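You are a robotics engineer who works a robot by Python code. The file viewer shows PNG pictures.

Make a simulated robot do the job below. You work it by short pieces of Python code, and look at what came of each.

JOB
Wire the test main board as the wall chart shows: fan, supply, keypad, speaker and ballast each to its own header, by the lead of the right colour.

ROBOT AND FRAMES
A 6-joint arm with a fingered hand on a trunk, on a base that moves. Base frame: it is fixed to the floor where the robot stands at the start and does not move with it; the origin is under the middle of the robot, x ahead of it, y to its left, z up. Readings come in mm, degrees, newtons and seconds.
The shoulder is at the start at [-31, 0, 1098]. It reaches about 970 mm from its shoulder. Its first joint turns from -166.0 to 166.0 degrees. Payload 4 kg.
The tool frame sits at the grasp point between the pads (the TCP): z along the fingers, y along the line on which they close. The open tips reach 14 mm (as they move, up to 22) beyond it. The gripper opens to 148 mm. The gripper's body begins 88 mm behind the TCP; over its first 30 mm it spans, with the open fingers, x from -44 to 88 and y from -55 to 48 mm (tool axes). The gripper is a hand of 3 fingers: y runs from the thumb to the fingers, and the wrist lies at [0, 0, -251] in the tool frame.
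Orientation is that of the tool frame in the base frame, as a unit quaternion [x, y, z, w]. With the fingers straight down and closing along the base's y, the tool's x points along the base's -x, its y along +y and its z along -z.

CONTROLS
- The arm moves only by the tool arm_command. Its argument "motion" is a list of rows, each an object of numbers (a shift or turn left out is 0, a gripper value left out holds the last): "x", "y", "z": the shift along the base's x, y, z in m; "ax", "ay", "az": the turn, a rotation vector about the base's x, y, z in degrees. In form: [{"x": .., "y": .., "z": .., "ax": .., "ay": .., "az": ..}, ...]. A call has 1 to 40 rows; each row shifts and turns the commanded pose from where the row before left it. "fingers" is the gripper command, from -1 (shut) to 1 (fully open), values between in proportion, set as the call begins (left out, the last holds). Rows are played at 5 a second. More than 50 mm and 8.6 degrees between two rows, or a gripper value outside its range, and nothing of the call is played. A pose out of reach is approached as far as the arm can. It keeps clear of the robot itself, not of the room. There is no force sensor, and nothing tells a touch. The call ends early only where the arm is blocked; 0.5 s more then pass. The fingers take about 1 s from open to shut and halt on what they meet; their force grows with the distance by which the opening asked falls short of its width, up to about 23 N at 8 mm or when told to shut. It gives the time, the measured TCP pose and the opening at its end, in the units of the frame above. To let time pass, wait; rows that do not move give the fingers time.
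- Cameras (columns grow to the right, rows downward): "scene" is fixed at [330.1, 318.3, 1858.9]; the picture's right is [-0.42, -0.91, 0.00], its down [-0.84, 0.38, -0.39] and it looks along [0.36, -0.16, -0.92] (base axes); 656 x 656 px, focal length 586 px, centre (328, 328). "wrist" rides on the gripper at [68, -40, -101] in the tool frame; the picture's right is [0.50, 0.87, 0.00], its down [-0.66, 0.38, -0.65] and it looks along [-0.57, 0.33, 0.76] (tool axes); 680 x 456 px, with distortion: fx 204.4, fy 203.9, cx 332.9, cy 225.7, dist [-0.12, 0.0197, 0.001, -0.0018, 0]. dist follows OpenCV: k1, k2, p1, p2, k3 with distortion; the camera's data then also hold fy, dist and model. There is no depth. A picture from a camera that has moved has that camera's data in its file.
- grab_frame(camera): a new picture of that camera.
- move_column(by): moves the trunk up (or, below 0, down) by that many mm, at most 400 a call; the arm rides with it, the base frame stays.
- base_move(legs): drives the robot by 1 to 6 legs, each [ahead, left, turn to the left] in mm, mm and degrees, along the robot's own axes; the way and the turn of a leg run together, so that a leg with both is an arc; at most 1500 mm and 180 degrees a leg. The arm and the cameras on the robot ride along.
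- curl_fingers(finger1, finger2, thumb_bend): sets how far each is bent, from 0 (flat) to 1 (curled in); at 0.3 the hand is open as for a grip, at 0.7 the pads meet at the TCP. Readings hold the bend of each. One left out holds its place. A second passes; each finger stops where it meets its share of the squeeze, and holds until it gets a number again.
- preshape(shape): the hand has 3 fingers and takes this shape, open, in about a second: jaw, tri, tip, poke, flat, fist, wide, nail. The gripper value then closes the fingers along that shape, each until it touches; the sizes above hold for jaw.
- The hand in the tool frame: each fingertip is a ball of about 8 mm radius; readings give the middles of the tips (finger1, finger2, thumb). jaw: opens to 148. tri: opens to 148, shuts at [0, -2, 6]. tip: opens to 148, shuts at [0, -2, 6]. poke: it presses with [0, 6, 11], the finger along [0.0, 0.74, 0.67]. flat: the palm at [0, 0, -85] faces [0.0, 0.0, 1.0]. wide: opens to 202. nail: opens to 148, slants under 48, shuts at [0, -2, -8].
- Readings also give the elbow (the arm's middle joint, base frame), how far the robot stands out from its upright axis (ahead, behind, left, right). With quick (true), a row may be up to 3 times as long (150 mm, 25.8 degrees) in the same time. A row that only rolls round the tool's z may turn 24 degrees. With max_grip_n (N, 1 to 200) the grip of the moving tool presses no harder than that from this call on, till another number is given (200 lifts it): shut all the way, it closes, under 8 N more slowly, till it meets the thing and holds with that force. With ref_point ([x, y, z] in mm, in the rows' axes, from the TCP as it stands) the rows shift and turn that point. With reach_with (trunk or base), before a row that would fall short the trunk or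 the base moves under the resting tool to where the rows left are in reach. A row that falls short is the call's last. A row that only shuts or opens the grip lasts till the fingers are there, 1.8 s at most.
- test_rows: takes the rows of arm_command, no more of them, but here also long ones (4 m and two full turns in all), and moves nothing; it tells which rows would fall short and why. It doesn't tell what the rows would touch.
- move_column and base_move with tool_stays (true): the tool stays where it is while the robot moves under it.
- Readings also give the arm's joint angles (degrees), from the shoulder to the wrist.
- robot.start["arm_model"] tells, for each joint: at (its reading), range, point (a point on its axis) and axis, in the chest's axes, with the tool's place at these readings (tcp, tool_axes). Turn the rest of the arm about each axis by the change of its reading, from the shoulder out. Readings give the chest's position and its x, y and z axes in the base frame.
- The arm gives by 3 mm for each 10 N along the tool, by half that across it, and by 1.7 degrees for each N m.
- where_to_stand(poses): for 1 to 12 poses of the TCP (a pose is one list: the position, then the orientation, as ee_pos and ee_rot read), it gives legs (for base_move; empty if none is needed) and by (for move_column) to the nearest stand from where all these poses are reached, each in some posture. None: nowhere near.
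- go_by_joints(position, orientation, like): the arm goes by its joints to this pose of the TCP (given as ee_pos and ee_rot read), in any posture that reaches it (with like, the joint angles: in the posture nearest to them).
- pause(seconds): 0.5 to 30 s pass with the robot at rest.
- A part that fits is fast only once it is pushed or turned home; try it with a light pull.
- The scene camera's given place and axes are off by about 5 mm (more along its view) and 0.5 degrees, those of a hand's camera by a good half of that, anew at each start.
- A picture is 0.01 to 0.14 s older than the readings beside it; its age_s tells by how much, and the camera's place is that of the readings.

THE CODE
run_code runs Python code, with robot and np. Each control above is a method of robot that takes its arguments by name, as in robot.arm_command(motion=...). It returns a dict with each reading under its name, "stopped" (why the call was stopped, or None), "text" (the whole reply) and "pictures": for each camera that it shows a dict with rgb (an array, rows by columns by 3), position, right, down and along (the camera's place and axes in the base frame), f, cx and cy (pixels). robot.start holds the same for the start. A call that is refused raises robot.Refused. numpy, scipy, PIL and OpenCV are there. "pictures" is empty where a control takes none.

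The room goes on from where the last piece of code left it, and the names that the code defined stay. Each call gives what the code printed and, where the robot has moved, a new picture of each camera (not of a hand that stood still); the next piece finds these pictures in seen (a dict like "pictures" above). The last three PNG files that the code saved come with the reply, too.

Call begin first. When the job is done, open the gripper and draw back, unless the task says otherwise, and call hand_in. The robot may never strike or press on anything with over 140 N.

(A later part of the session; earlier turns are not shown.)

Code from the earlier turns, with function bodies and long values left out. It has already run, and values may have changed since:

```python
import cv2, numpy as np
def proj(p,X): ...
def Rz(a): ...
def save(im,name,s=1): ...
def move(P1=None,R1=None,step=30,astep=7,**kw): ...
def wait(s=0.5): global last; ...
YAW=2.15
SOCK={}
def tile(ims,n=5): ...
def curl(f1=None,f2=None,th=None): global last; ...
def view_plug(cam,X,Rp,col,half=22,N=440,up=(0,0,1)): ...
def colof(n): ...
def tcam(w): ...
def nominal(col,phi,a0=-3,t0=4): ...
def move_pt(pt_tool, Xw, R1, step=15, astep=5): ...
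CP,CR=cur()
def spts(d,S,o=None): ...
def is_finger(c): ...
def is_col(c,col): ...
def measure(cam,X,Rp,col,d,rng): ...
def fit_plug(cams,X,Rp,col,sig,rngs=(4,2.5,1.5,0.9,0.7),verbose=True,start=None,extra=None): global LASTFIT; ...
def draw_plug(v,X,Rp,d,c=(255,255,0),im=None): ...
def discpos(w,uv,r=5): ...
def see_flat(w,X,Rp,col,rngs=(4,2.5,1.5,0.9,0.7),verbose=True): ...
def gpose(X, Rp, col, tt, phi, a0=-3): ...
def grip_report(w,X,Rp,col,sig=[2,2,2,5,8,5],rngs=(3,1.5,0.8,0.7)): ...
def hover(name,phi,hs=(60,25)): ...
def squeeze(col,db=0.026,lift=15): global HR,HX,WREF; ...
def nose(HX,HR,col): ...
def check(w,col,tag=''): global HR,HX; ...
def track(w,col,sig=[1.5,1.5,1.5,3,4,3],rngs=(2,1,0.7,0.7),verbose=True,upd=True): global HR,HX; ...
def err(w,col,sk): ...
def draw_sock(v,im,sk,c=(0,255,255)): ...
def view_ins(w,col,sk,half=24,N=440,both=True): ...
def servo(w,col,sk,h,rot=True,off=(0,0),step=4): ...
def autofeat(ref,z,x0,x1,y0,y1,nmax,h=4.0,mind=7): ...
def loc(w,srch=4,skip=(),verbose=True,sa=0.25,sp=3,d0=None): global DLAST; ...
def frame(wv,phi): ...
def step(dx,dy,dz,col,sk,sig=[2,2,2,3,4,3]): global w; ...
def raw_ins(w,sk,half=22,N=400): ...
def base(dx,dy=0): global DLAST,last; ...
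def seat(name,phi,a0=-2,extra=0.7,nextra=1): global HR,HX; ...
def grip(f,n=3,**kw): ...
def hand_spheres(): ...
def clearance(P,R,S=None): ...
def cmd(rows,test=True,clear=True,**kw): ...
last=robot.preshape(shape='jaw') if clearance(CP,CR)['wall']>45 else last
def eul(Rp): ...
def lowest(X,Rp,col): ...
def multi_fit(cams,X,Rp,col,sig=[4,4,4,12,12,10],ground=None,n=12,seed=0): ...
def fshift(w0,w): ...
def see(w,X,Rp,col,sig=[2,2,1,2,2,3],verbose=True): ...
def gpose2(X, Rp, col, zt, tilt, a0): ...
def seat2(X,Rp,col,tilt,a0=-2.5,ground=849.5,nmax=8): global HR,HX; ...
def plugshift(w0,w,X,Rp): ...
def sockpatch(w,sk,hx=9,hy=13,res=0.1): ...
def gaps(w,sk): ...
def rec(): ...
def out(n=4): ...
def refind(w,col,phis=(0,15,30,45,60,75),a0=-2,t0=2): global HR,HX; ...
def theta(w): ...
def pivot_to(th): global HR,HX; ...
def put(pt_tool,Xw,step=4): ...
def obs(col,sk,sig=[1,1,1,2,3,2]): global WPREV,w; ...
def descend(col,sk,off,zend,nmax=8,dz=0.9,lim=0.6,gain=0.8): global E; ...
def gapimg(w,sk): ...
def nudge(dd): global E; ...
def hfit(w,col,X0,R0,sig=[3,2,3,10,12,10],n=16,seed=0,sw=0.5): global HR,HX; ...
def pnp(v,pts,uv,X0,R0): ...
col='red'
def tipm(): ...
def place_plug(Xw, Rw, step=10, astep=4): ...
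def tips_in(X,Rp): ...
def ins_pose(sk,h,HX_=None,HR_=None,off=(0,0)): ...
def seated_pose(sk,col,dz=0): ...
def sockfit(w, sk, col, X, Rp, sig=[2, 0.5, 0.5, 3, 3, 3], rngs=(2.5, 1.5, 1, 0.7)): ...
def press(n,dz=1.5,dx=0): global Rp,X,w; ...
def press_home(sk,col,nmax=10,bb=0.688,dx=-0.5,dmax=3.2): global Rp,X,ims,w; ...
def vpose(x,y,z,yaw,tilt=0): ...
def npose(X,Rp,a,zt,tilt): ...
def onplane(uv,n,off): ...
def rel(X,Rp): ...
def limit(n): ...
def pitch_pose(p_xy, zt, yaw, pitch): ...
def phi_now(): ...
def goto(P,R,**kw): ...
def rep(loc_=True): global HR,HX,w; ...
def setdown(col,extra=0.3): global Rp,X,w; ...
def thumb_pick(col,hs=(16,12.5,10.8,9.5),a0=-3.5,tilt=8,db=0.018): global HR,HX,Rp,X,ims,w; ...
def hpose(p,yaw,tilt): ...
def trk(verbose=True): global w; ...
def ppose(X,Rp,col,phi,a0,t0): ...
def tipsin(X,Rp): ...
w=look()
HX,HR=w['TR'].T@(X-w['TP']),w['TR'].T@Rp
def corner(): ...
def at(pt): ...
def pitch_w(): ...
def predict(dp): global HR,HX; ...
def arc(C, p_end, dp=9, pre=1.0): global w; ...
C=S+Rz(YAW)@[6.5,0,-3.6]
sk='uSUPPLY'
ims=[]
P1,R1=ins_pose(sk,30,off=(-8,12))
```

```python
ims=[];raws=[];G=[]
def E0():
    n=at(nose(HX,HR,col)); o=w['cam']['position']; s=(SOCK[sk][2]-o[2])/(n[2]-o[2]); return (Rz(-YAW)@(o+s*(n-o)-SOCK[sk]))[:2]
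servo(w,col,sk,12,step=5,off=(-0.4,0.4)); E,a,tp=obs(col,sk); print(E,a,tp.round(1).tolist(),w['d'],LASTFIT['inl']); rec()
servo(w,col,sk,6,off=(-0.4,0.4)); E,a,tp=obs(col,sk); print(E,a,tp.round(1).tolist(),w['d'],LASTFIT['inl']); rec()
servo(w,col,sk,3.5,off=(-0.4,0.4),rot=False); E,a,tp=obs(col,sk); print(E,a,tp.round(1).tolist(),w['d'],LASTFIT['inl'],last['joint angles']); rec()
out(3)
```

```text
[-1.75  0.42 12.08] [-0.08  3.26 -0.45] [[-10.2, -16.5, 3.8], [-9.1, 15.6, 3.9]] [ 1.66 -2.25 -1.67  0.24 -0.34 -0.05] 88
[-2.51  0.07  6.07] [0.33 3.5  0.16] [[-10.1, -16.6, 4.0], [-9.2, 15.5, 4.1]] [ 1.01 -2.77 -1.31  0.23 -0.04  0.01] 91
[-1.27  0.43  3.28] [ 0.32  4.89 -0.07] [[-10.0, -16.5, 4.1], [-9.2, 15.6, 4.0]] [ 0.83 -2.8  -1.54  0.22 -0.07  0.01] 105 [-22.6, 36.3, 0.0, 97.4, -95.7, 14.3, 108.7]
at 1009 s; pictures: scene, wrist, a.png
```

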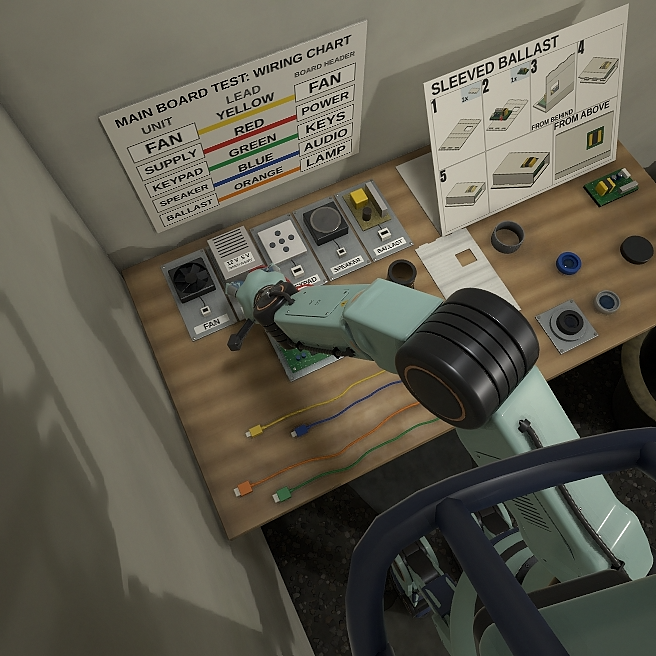

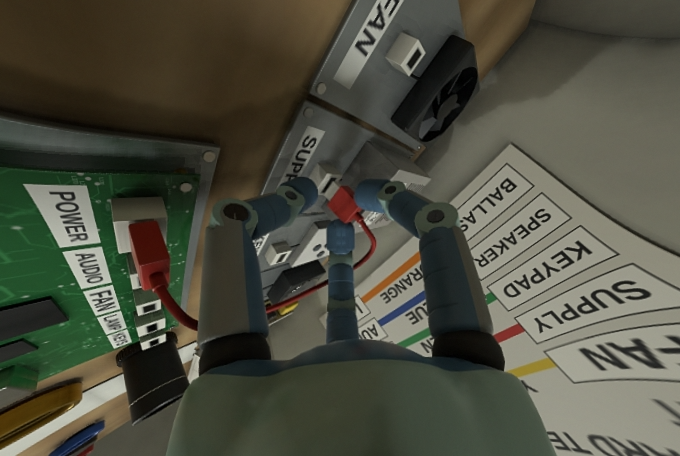

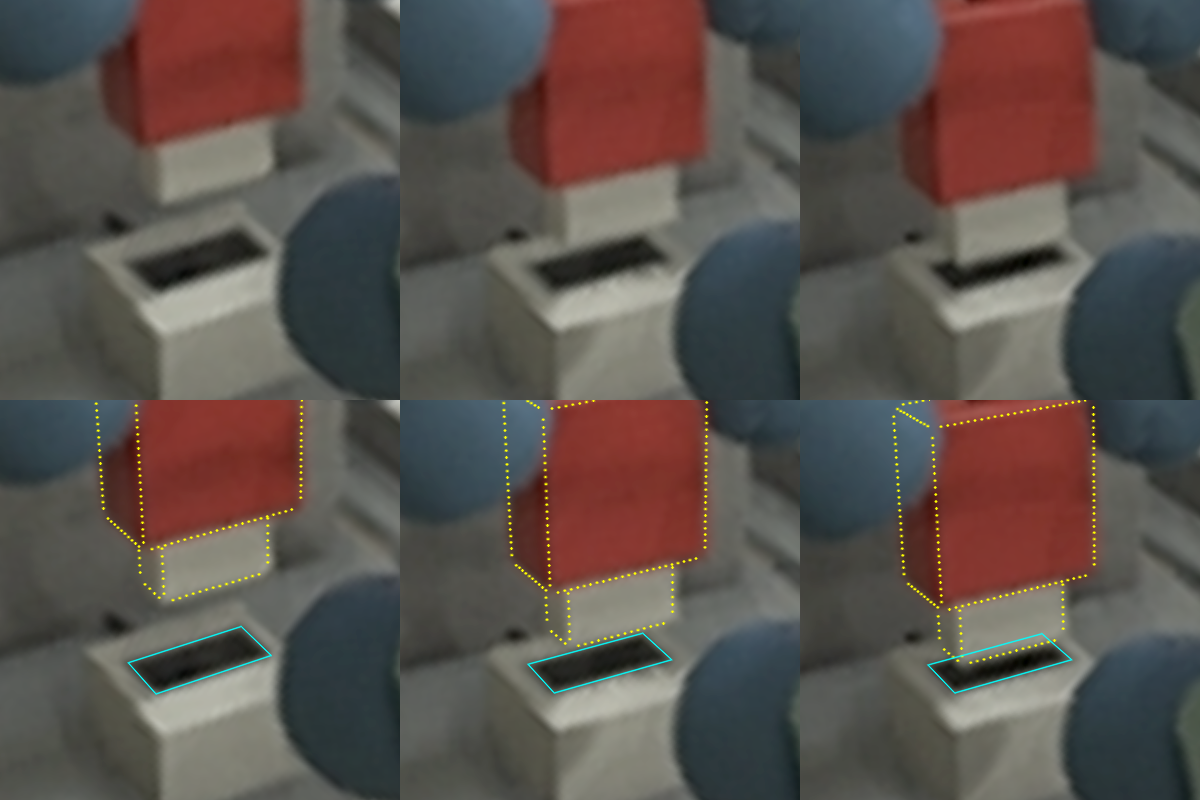

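```python
def down(off,nmax=8,dz=0.8,lim=0.45,zend=-2.5,gain=0.6):
    global E
    c=tcam(w); p0=HX+HR@[8,0,5]; ref=proj(c,p0)[0]; dirn=proj(c,HX+HR@[7,0,5])[0]-ref; dz0=w['d'][2]
    for i in range(nmax):
        lat=gain*(np.array(off)-E[:2]) if E[2]>0.2 else np.zeros(2)
        move(CP+Rz(YAW)@[lat[0],lat[1],-dz]); wait(); E,a,tp=obs(col,sk); rec()
        back=(proj(c,HX+HR@[8,0,5])[0]-ref)@dirn/(dirn@dirn)
        print('E',E.round(2),'E0',E0().round(2),'tilt',a.round(1),'back %.2f'%back,'tips',tp.round(1).tolist(),'d',w['d'][:3].round(1))
        if back>lim or E[2]<zend: break
ims=[];raws=[];G=[]
down((-0.3,0.4)); out(4)
```

```text
off by [ 1.  -4.4  0.2  0.2  0.1 -0.1]
E [-1.61  0.48  2.28] E0 [ 1.83 -1.38] tilt [0.5 5.4 0.2] back -0.08 tips [[-10.0, -16.6, 3.9], [-9.3, 15.5, 4.0]] d [ 0.2 -2.8 -1.7]
E [-1.04  1.05  2.23] E0 [ 2.29 -0.77] tilt [0.4 7.1 0.3] back -0.22 tips [[-9.9, -16.5, 3.9], [-9.2, 15.6, 4.0]] d [ 0.8 -2.3 -1. ]
E [-0.94  0.98  1.17] E0 [0.81 0.02] tilt [ 0.4  6.8 -0.1] back -0.22 tips [[-10.0, -16.6, 4.0], [-9.2, 15.5, 3.8]] d [ 0.3 -1.8 -1.2]
E [-1.18  0.98  0.16] E0 [-0.94  0.85] tilt [ 0.3  7.3 -0.2] back -0.25 tips [[-10.0, -16.5, 4.0], [-9.2, 15.6, 3.8]] d [-0.1 -1.5 -1.4]
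E [-0.17  1.49  0.15] E0 [0.06 1.36] tilt [ 0.3  7.9 -0.3] back -0.30 tips [[-10.0, -16.5, 4.0], [-9.2, 15.6, 3.7]] d [ 1.3 -1.  -0.7]
E [-0.59  1.02 -0.31] E0 [-1.06  1.27] tilt [ 1.2  7.9 -0.3] back -0.05 tips [[-9.4, -16.5, 4.1], [-9.2, 15.6, 3.9]] d [ 0.8 -1.9 -0.6]
E [-0.91  1.28 -0.29] E0 [-1.35  1.52] tilt [ 2.1  8.3 -0.7] back 0.30 tips [[-8.7, -16.6, 4.1], [-9.0, 15.5, 3.7]] d [ 0.6 -1.9 -0.2]
off by [-0.3 -4.6  1.   0.2 -0.   0. ]
E [-1.19  1.4  -0.09] E0 [-1.32  1.47] tilt [ 2.4  8.8 -0.6] back 1.20 tips [[-8.4, -15.8, 3.2], [-8.7, 14.7, 3.4]] d [ 0.5 -1.9 -0.2]
at 1033 s; pictures: scene, wrist, a.png
```

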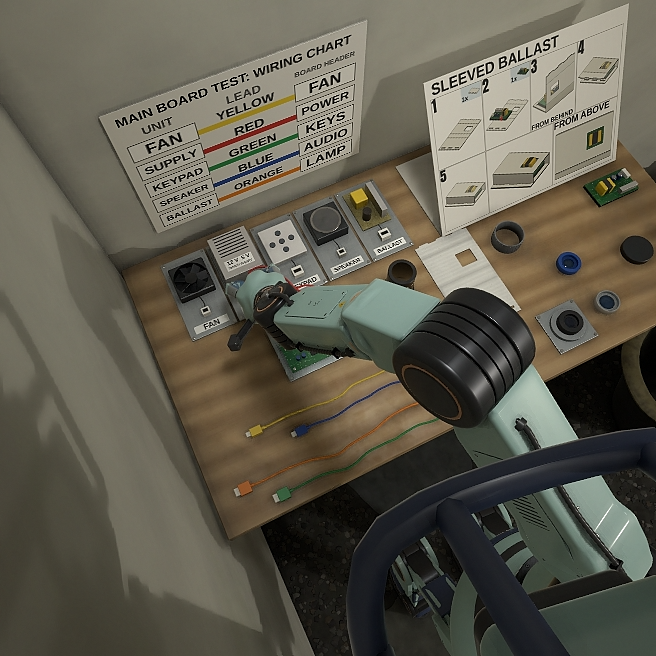

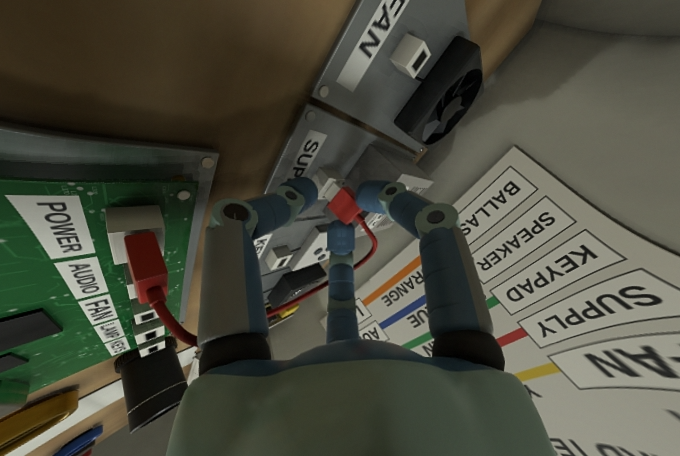

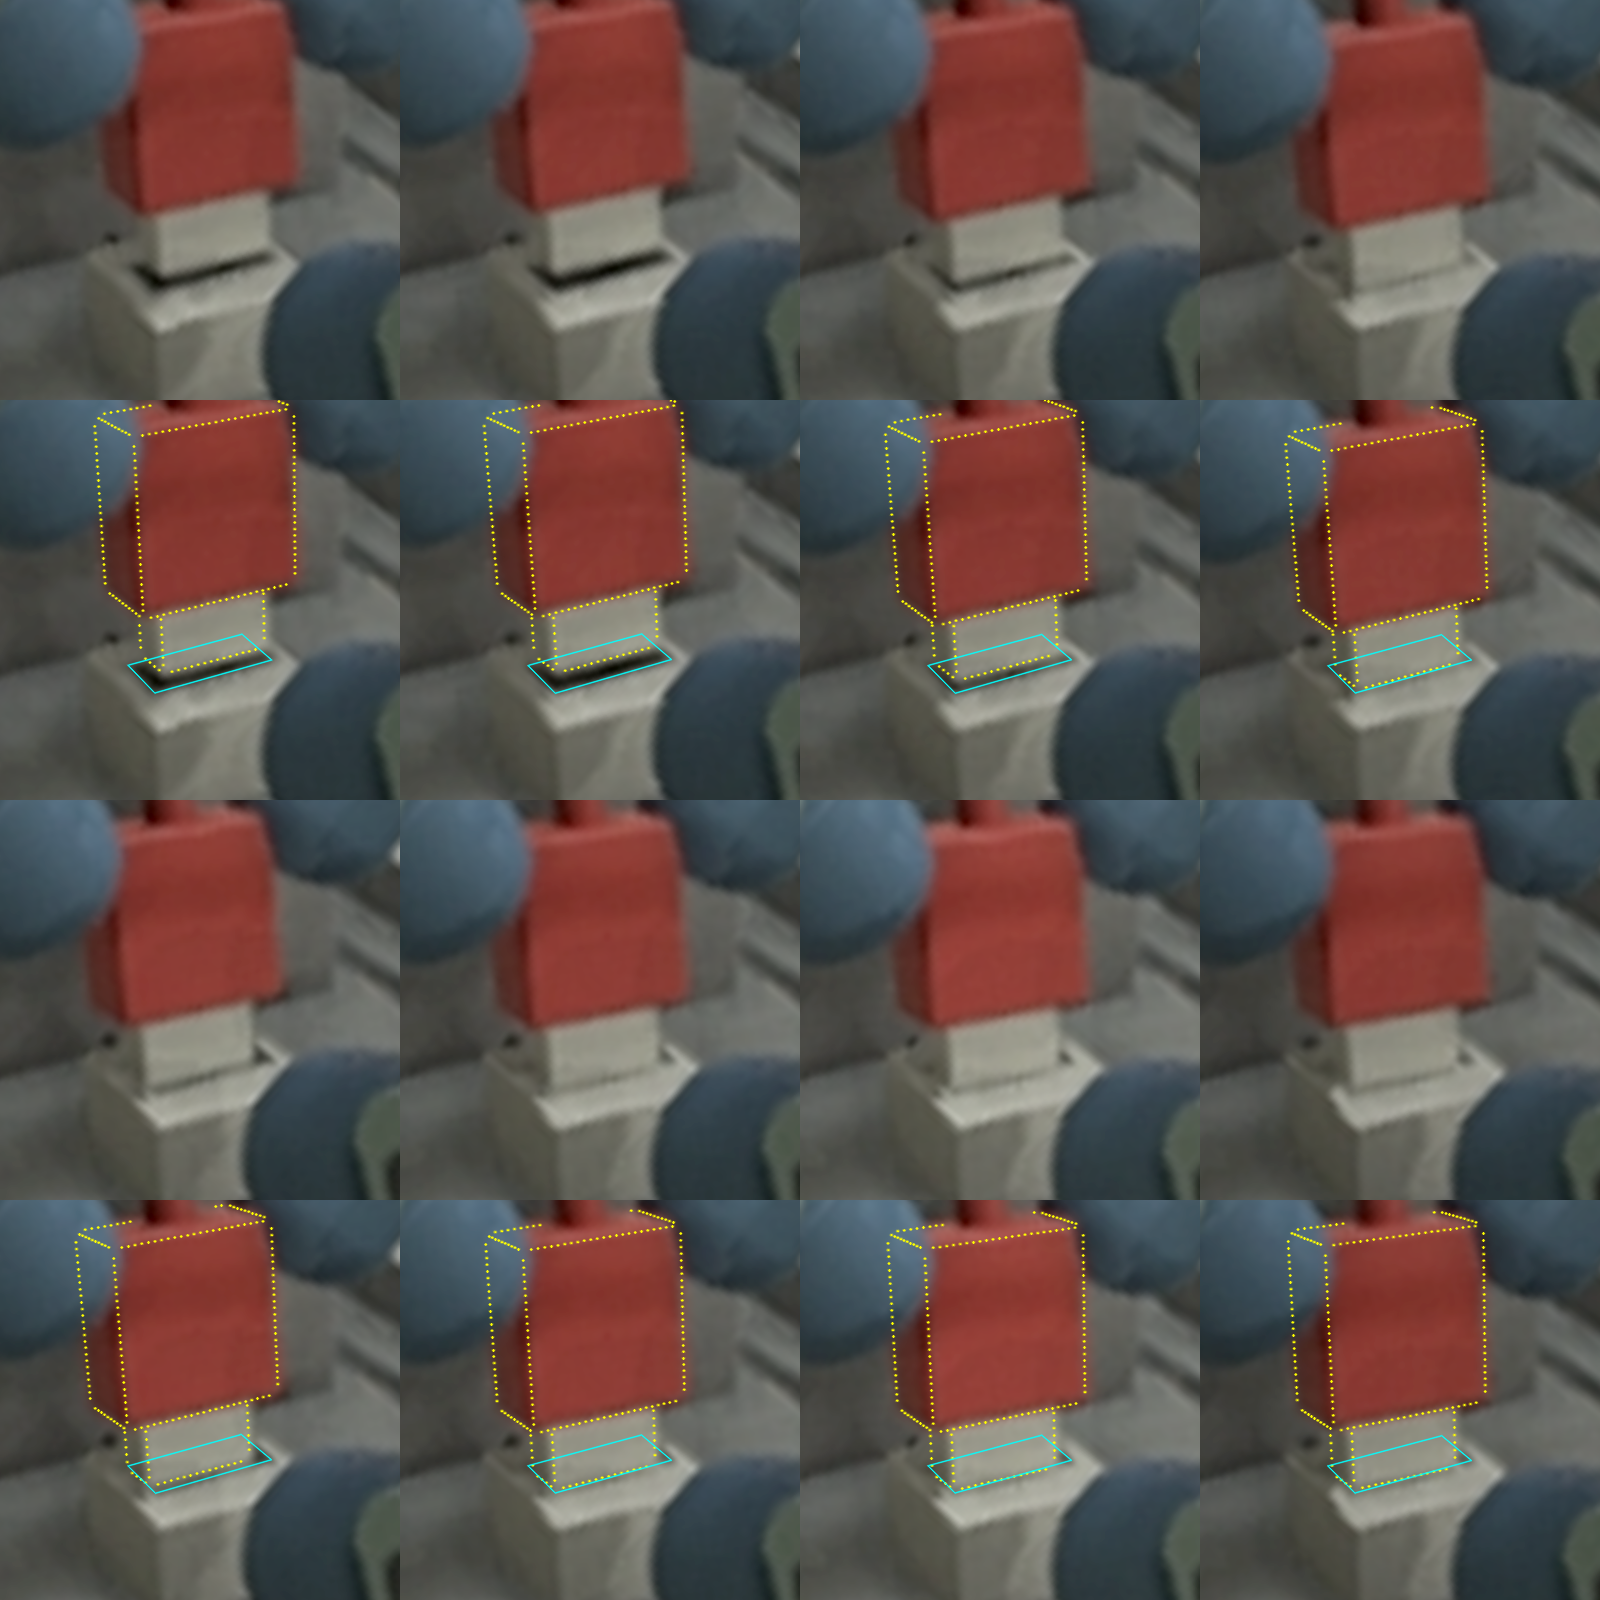

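```python
def show(tag=''):
    global E,TILT,TP_
    E,TILT,TP_=obs(col,sk); rec(); print(tag,'E',E.round(2),'tilt',TILT.round(1),'tips',TP_.round(1).tolist(),'d',w['d'][:3].round(1),'t',last['t'])
def align(aim,h=1.4,tol=(0.35,0.45),n=5,up=3.5):
    for i in range(n):
        tgt=CP+Rz(YAW)@(np.r_[aim,h]-E)*(1 if i==0 else np.array([0.85,0.85,0.85]))
        if E[2]<1: move(CP+[0,0,1.5-E[2]+1])
        move(tgt+[0,1.5,up]); move(tgt,step=2.5); wait(); show('align')
        if abs(E[0]-aim[0])<tol[0] and abs(E[1]-aim[1])<tol[1]: return True
    return False
ims=[];raws=[]
ok=align((0.25,0.0),h=1.6)
out(4); print(ok)
```

```text
align E [ 1.79  0.71 -0.71] tilt [ 1.5  7.3 -0.9] tips [[-8.4, -15.1, 4.5], [-9.5, 14.9, 4.4]] d [ 1.1 -1.6 -1.5] t 1036.5
align E [-0.68  0.34  2.01] tilt [ 1.   9.1 -1.3] tips [[-8.9, -15.0, 4.5], [-9.8, 15.0, 4.2]] d [ 0.9 -1.3 -0.4] t 1040.4
align E [-0.09  0.23  1.48] tilt [ 1.3 11.2 -1.2] tips [[-8.7, -15.0, 4.5], [-9.8, 14.9, 4.3]] d [ 1.7 -1.2 -0.7] t 1045.2
True
at 1046 s; pictures: scene, wrist, a.png
```

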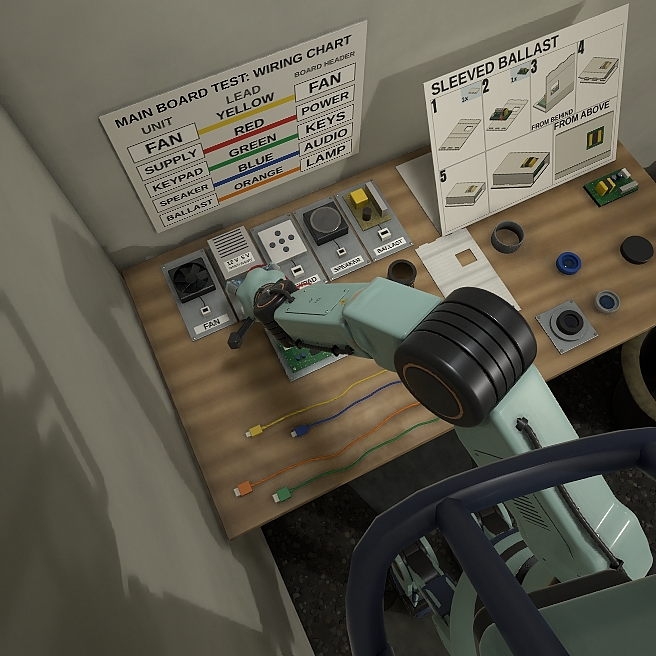

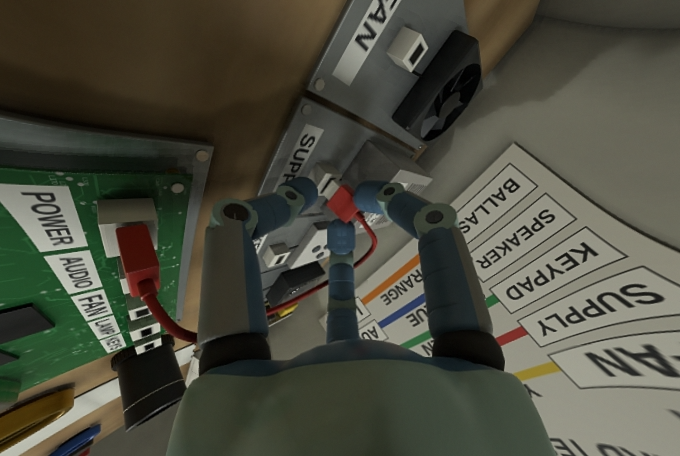

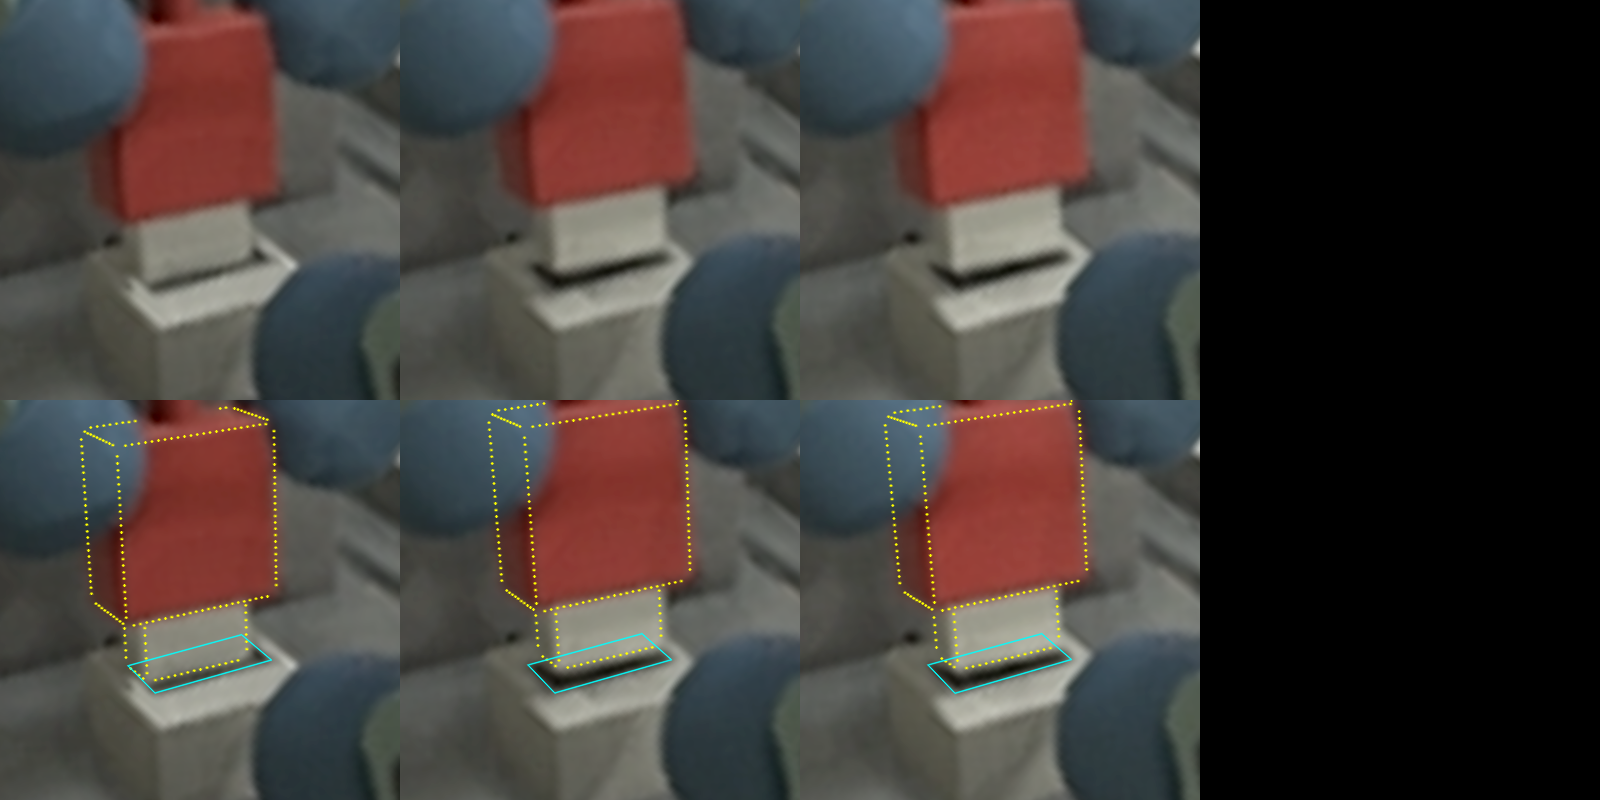

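```python
ims=[];raws=[]
move(CP+[0.5,-0.2,-3.5]); wait(); show()
if E[2]<-1.0:
    move(CP+[-1.0,0,-1.5]); wait(); show()
out(2)
```

```text
E [-0.62 -0.13 -0.76] tilt [ 0.6 14.4 -1.4] tips [[-7.8, -14.8, 4.7], [-8.3, 15.2, 3.3]] d [ 1.7 -1.3 -0.5] t 1051.2
at 1052 s; pictures: scene, wrist, a.png
```

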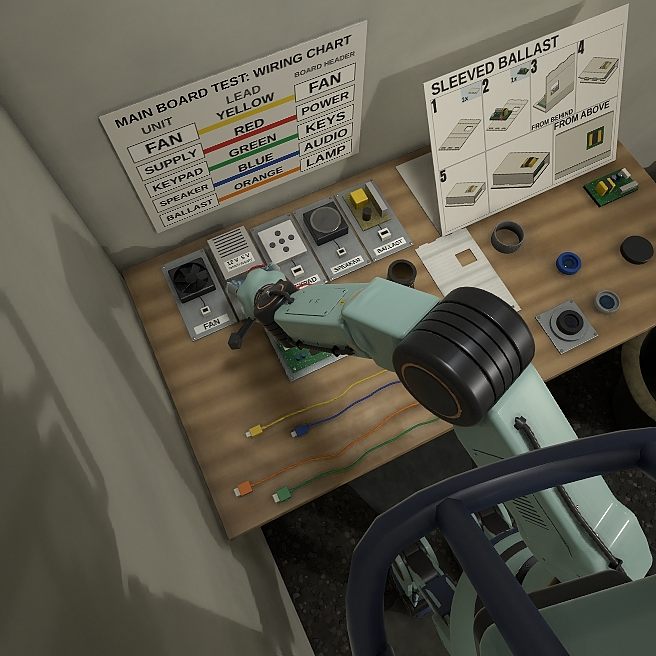

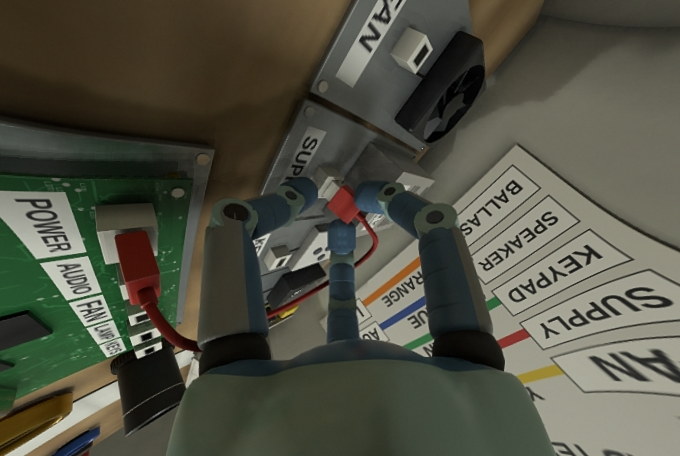

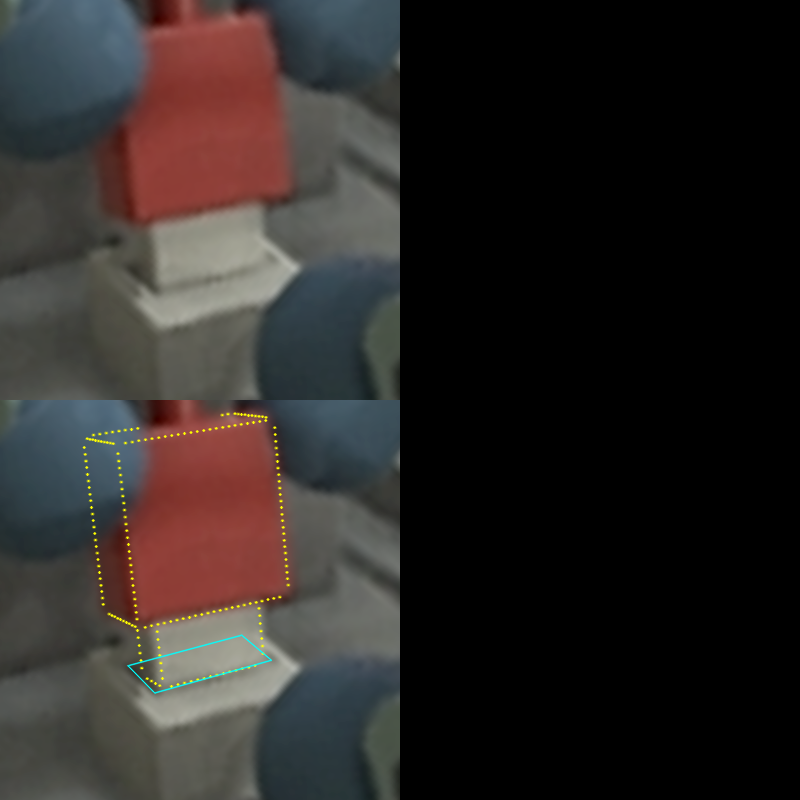

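```python
ims=[];raws=[]
move(CP+[0,0,1.6]); move(CP+[1.4,0,0]); wait(); show()
move(CP+[0.3,0,-1.5]); wait(); show()
out(2)
```

```text
E [-1.04  0.02  0.38] tilt [ 1.5 15.9 -1.5] tips [[-7.8, -14.7, 4.2], [-9.0, 14.8, 4.1]] d [ 1.1 -1.6 -0.9] t 1058.0
off by [ 1.5 -4.  -0.1  0.2 -0.1 -0. ]
 E [-0.17  0.23 -0.19] tilt [ 2.1 15.5 -1.4] tips [[-7.1, -14.6, 4.2], [-8.6, 14.9, 4.3]] d [ 1.3 -1.8 -0.5] t 1061.4
at 1062 s; pictures: scene, wrist, a.png
```

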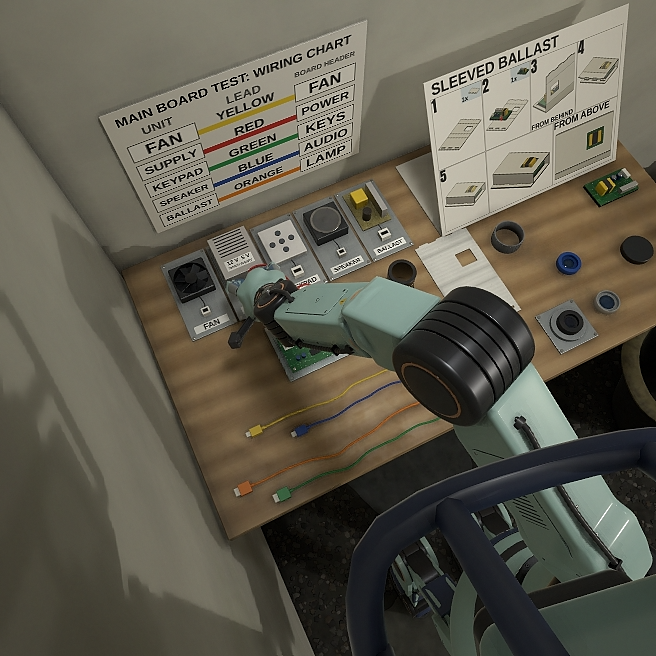

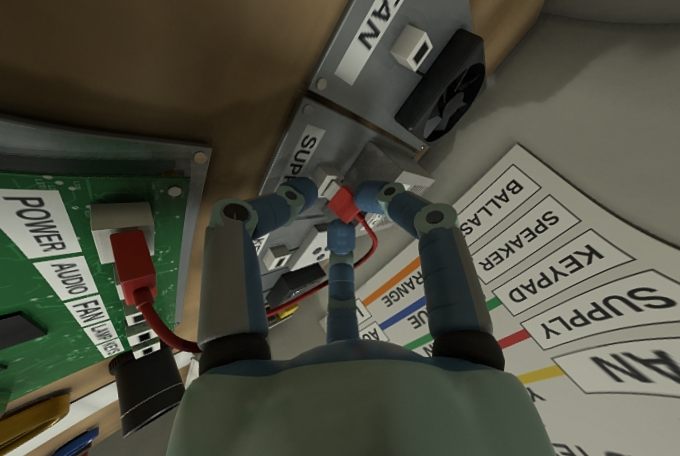

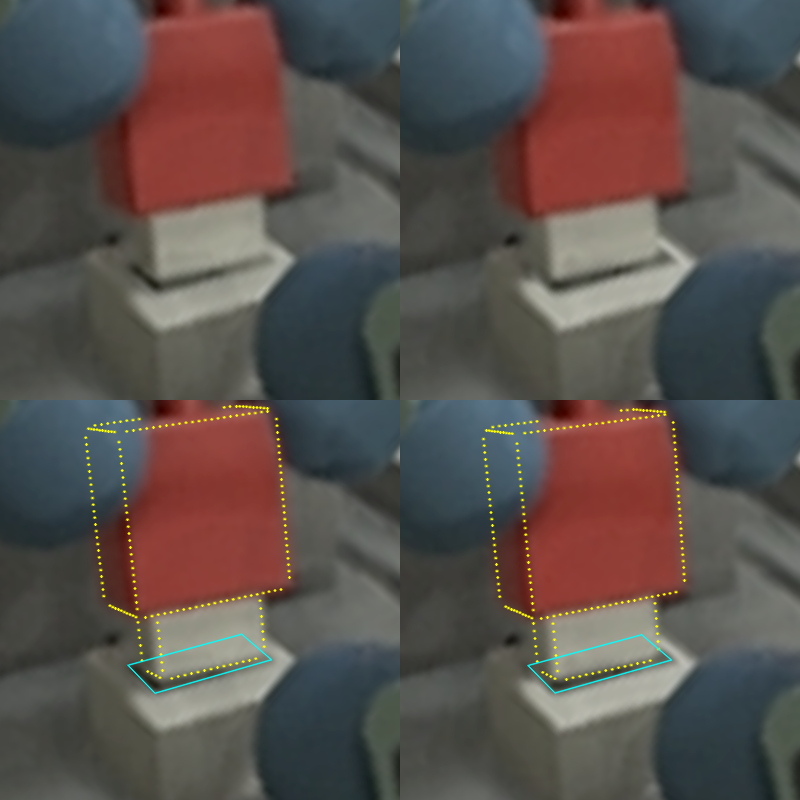

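```python
ims=[]; raws=[]
for dd in ([-2.0,0,-0.3],[-2.2,0,0],[-2.2,0,0]):
    move(CP+dd); wait(); show()
out(3)
```

```text
off by [ 2.9 -3.3  0.6  0.2 -0.1 -0. ]
 E [-0.53  0.32 -0.56] tilt [ 1.4 14.4 -1.4] tips [[-7.1, -14.5, 4.4], [-8.1, 15.0, 4.3]] d [ 2.3 -1.4 -0.7] t 1067.1
 E [-2.46  1.09 -0.01] tilt [ 3.6 13.  -0.8] tips [[-6.3, -14.4, 4.6], [-8.5, 15.0, 5.0]] d [ 1.4 -1.8 -0.3] t 1068.6
off by [ 2.5 -5.2  0.3  0.2 -0.1 -0. ]
 E [-2.31  1.12 -0.36] tilt [ 4.9 10.3 -0.3] tips [[-5.9, -14.6, 4.8], [-8.7, 14.8, 5.5]] d [ 2.2 -2.2 -0.7] t 1071.2
at 1071 s; pictures: scene, wrist, a.png
```

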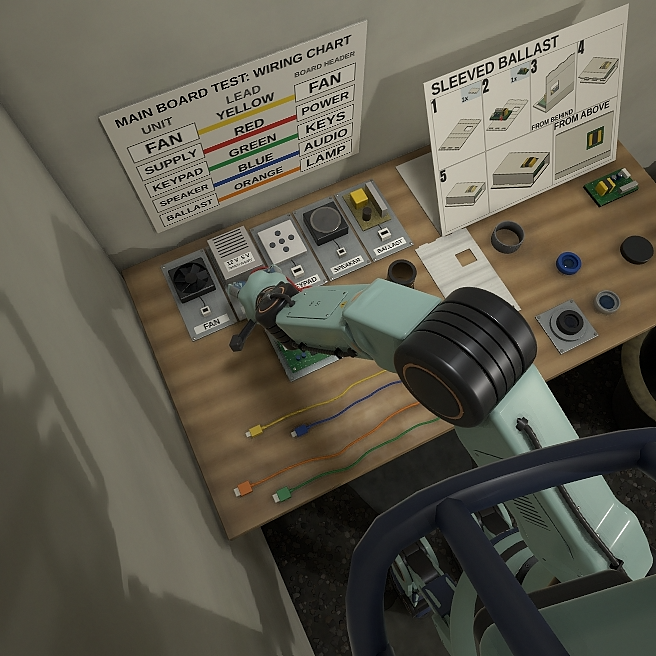

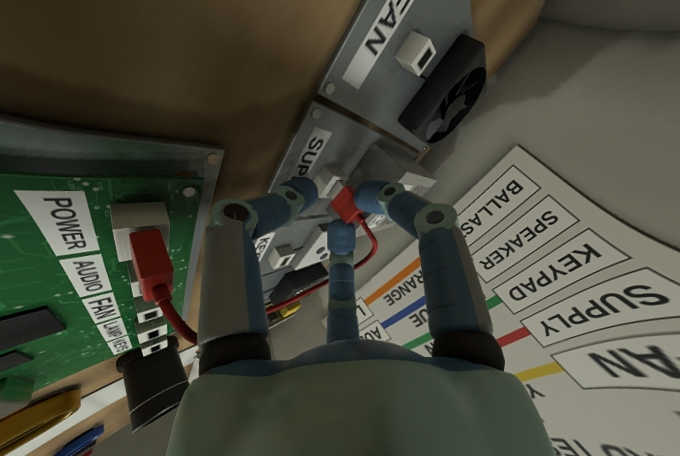

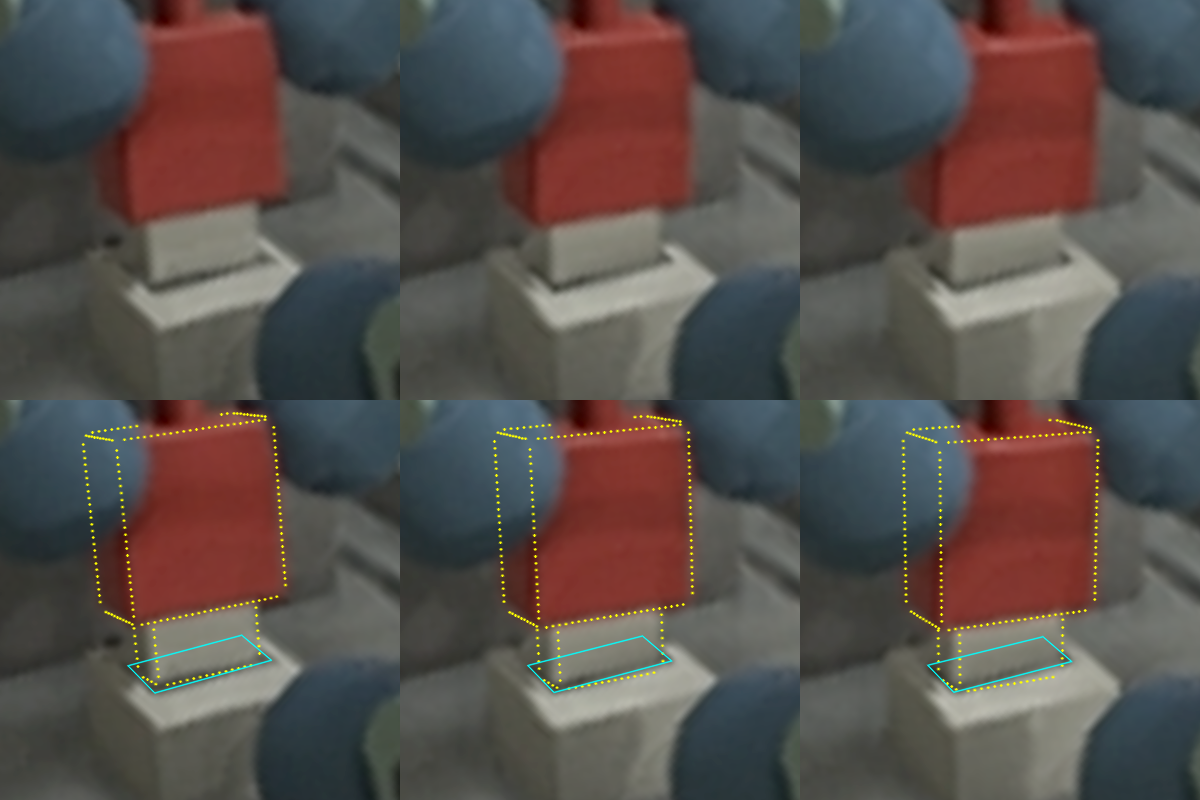

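```python
X,Rp=at(HX),w['TR']@HR
X,Rp,gap,a=sockfit(w,sk,col,X+np.array([1.5,-0.8,-1]),Rp,sig=[3,3,3,4,4,4]); print(gap,a,LASTFIT['inl'],LASTFIT['n'],tipsin(X,Rp),last['fingertips'],last['bend'])
save(view_plug(w['cam'],X,Rp,col,28,600),'b.png')
```

```text
6.090469896218746 [ 4.51  7.91 -1.23] 65 82 [[-6.8, -15.5, 6.6], [-9.4, 14.0, 6.6]] [[16.5, 8.8, 7.0], [-13.0, 8.0, 5.6], [-0.3, -25.5, 6.0]] [0.64, 0.66, 0.6]
at 1071 s; pictures: b.png
```

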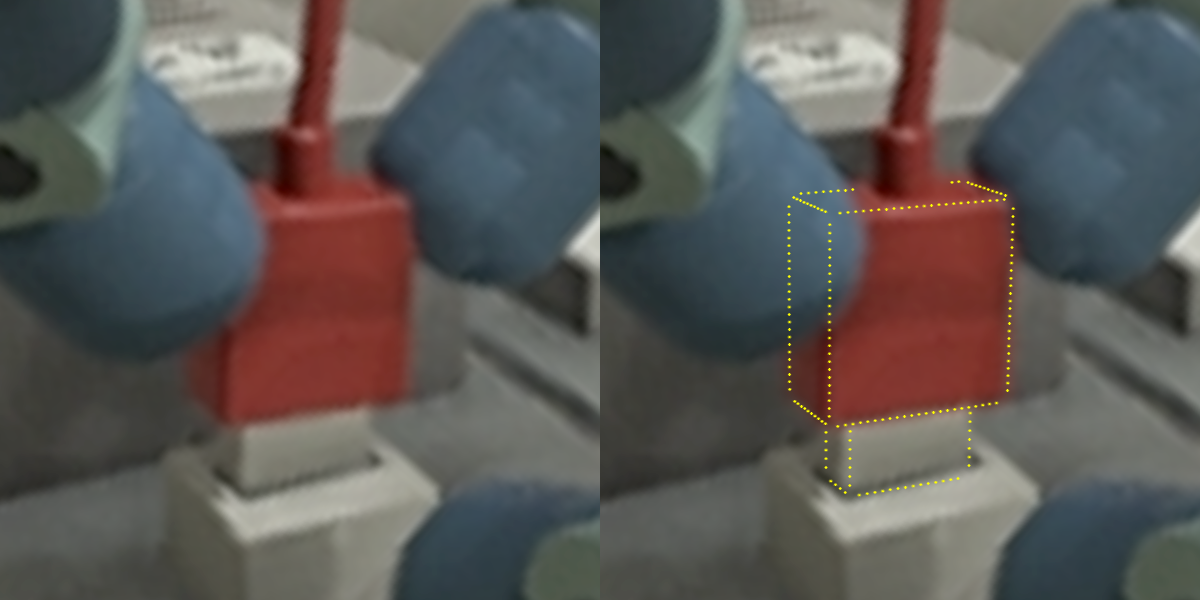

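```python
ims=[];raws=[]
move(CP+[1.0,0.5,2.0]); wait(); show()
move(CP+[0,0,3.0]); wait(); show()
move(CP+[-4,6,25],step=5); wait(); show()
out(3)
```

```text
off by [ 2.7 -3.6 -0.9  0.1 -0.  -0.1]
 E [-2.32  1.57 -0.09] tilt [ 4.3 10.5  0.4] tips [[-6.7, -14.8, 4.3], [-9.1, 14.6, 5.3]] d [ 1.7 -1.8 -1.8] t 1072.3
 E [-3.56  1.19  3.18] tilt [ 2.4 10.   0.1] tips [[-7.7, -14.9, 3.8], [-9.2, 14.6, 4.6]] d [ 1.  -1.3 -1.1] t 1074.5
 E [-5.69  6.96 27.28] tilt [ 1.8  7.7 -0.3] tips [[-8.2, -14.9, 3.7], [-9.4, 14.6, 4.1]] d [ 1.9 -1.4 -1.7] t 1079.1
at 1080 s; pictures: scene, wrist, a.png
```

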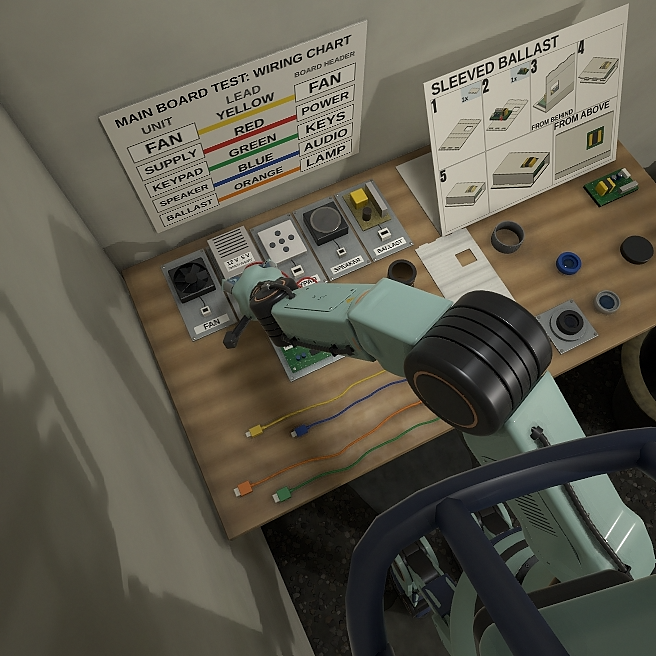

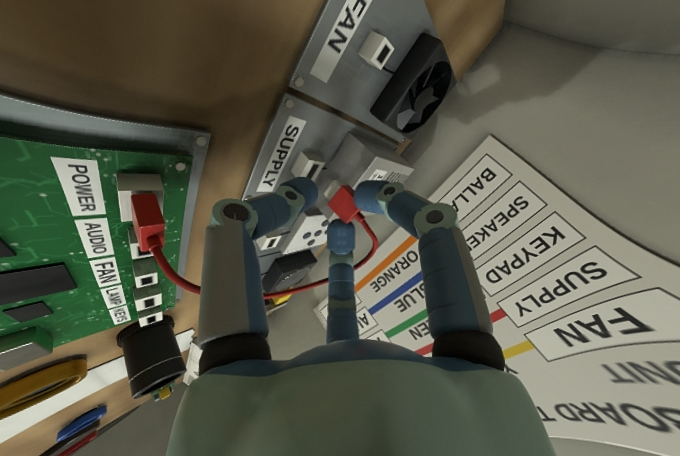

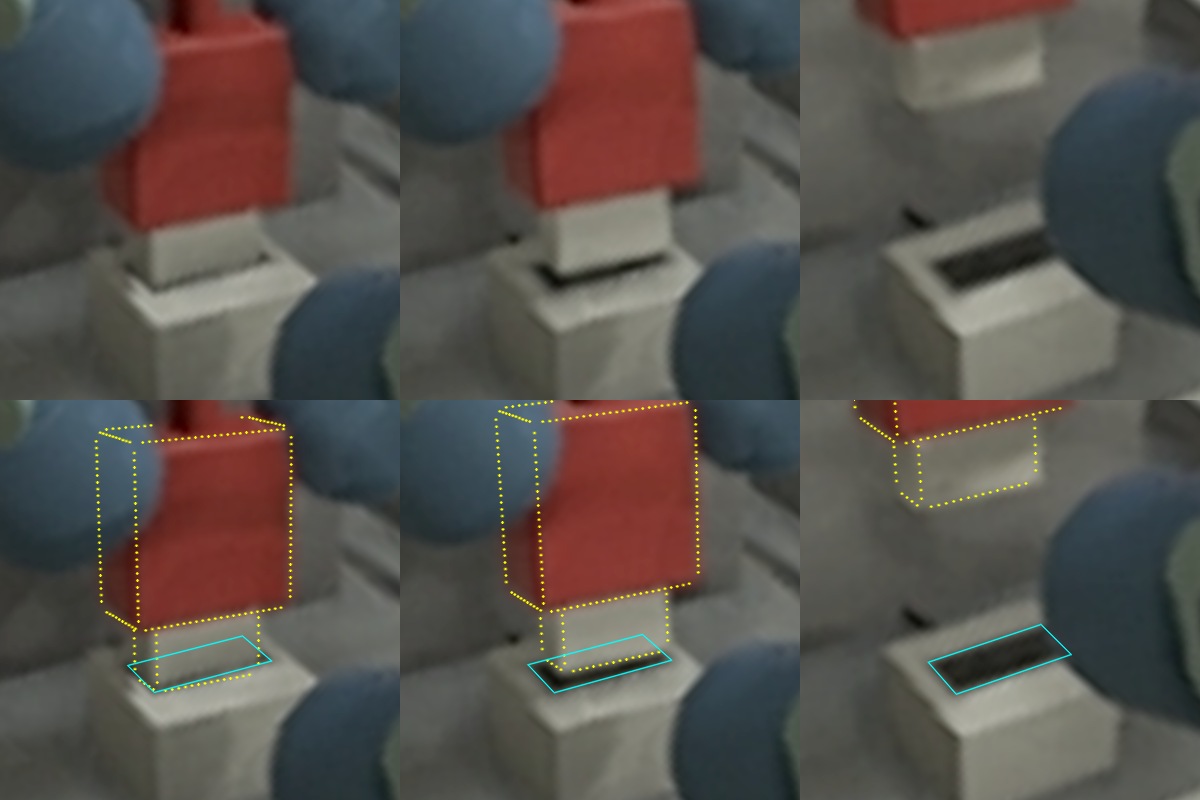

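```python
ims=[]
goto(*hpose([780,295,945],182,-20),step=10,astep=3); wait(); trk()
goto(*hpose([700,320,925],155,5),step=10,astep=3); wait(); trk()
goto(*hpose([650,322,885],135,phi_now()-22),step=8,astep=3); wait(); trk()
X,Rp=at(HX),w['TR']@HR; print(lowest(X,Rp,col),eul(Rp))
save(tile(ims,3),'a.png'); save(w,'b.png',2)
```

```text
off by [ 0.4 -3.9 -1.1  0.3 -0.2  0.2]
  X [ 1.9  4.2 14.4] phi 36.6 w [-1.   -0.04  0.02] inl 68 / 79 tips [[-7.4, -15.0, 3.3], [-9.0, 14.5, 4.7]]
  X [ 2.   4.2 14.2] phi 35.5 w [-1.   -0.03  0.03] inl 82 / 96 tips [[-7.3, -14.8, 3.1], [-8.7, 14.7, 4.8]]
off by [ 2.  -4.4  0.3 -0.2 -0.2 -0.4]
  X [ 1.9  4.3 14.3] phi 35.3 w [-1.   -0.02  0.03] inl 78 / 93 tips [[-7.4, -14.9, 3.2], [-8.6, 14.6, 5.2]]
868.928150573088 [132.5  21.9  -1.7]
at 1093 s; pictures: scene, wrist, a.png, b.png
```

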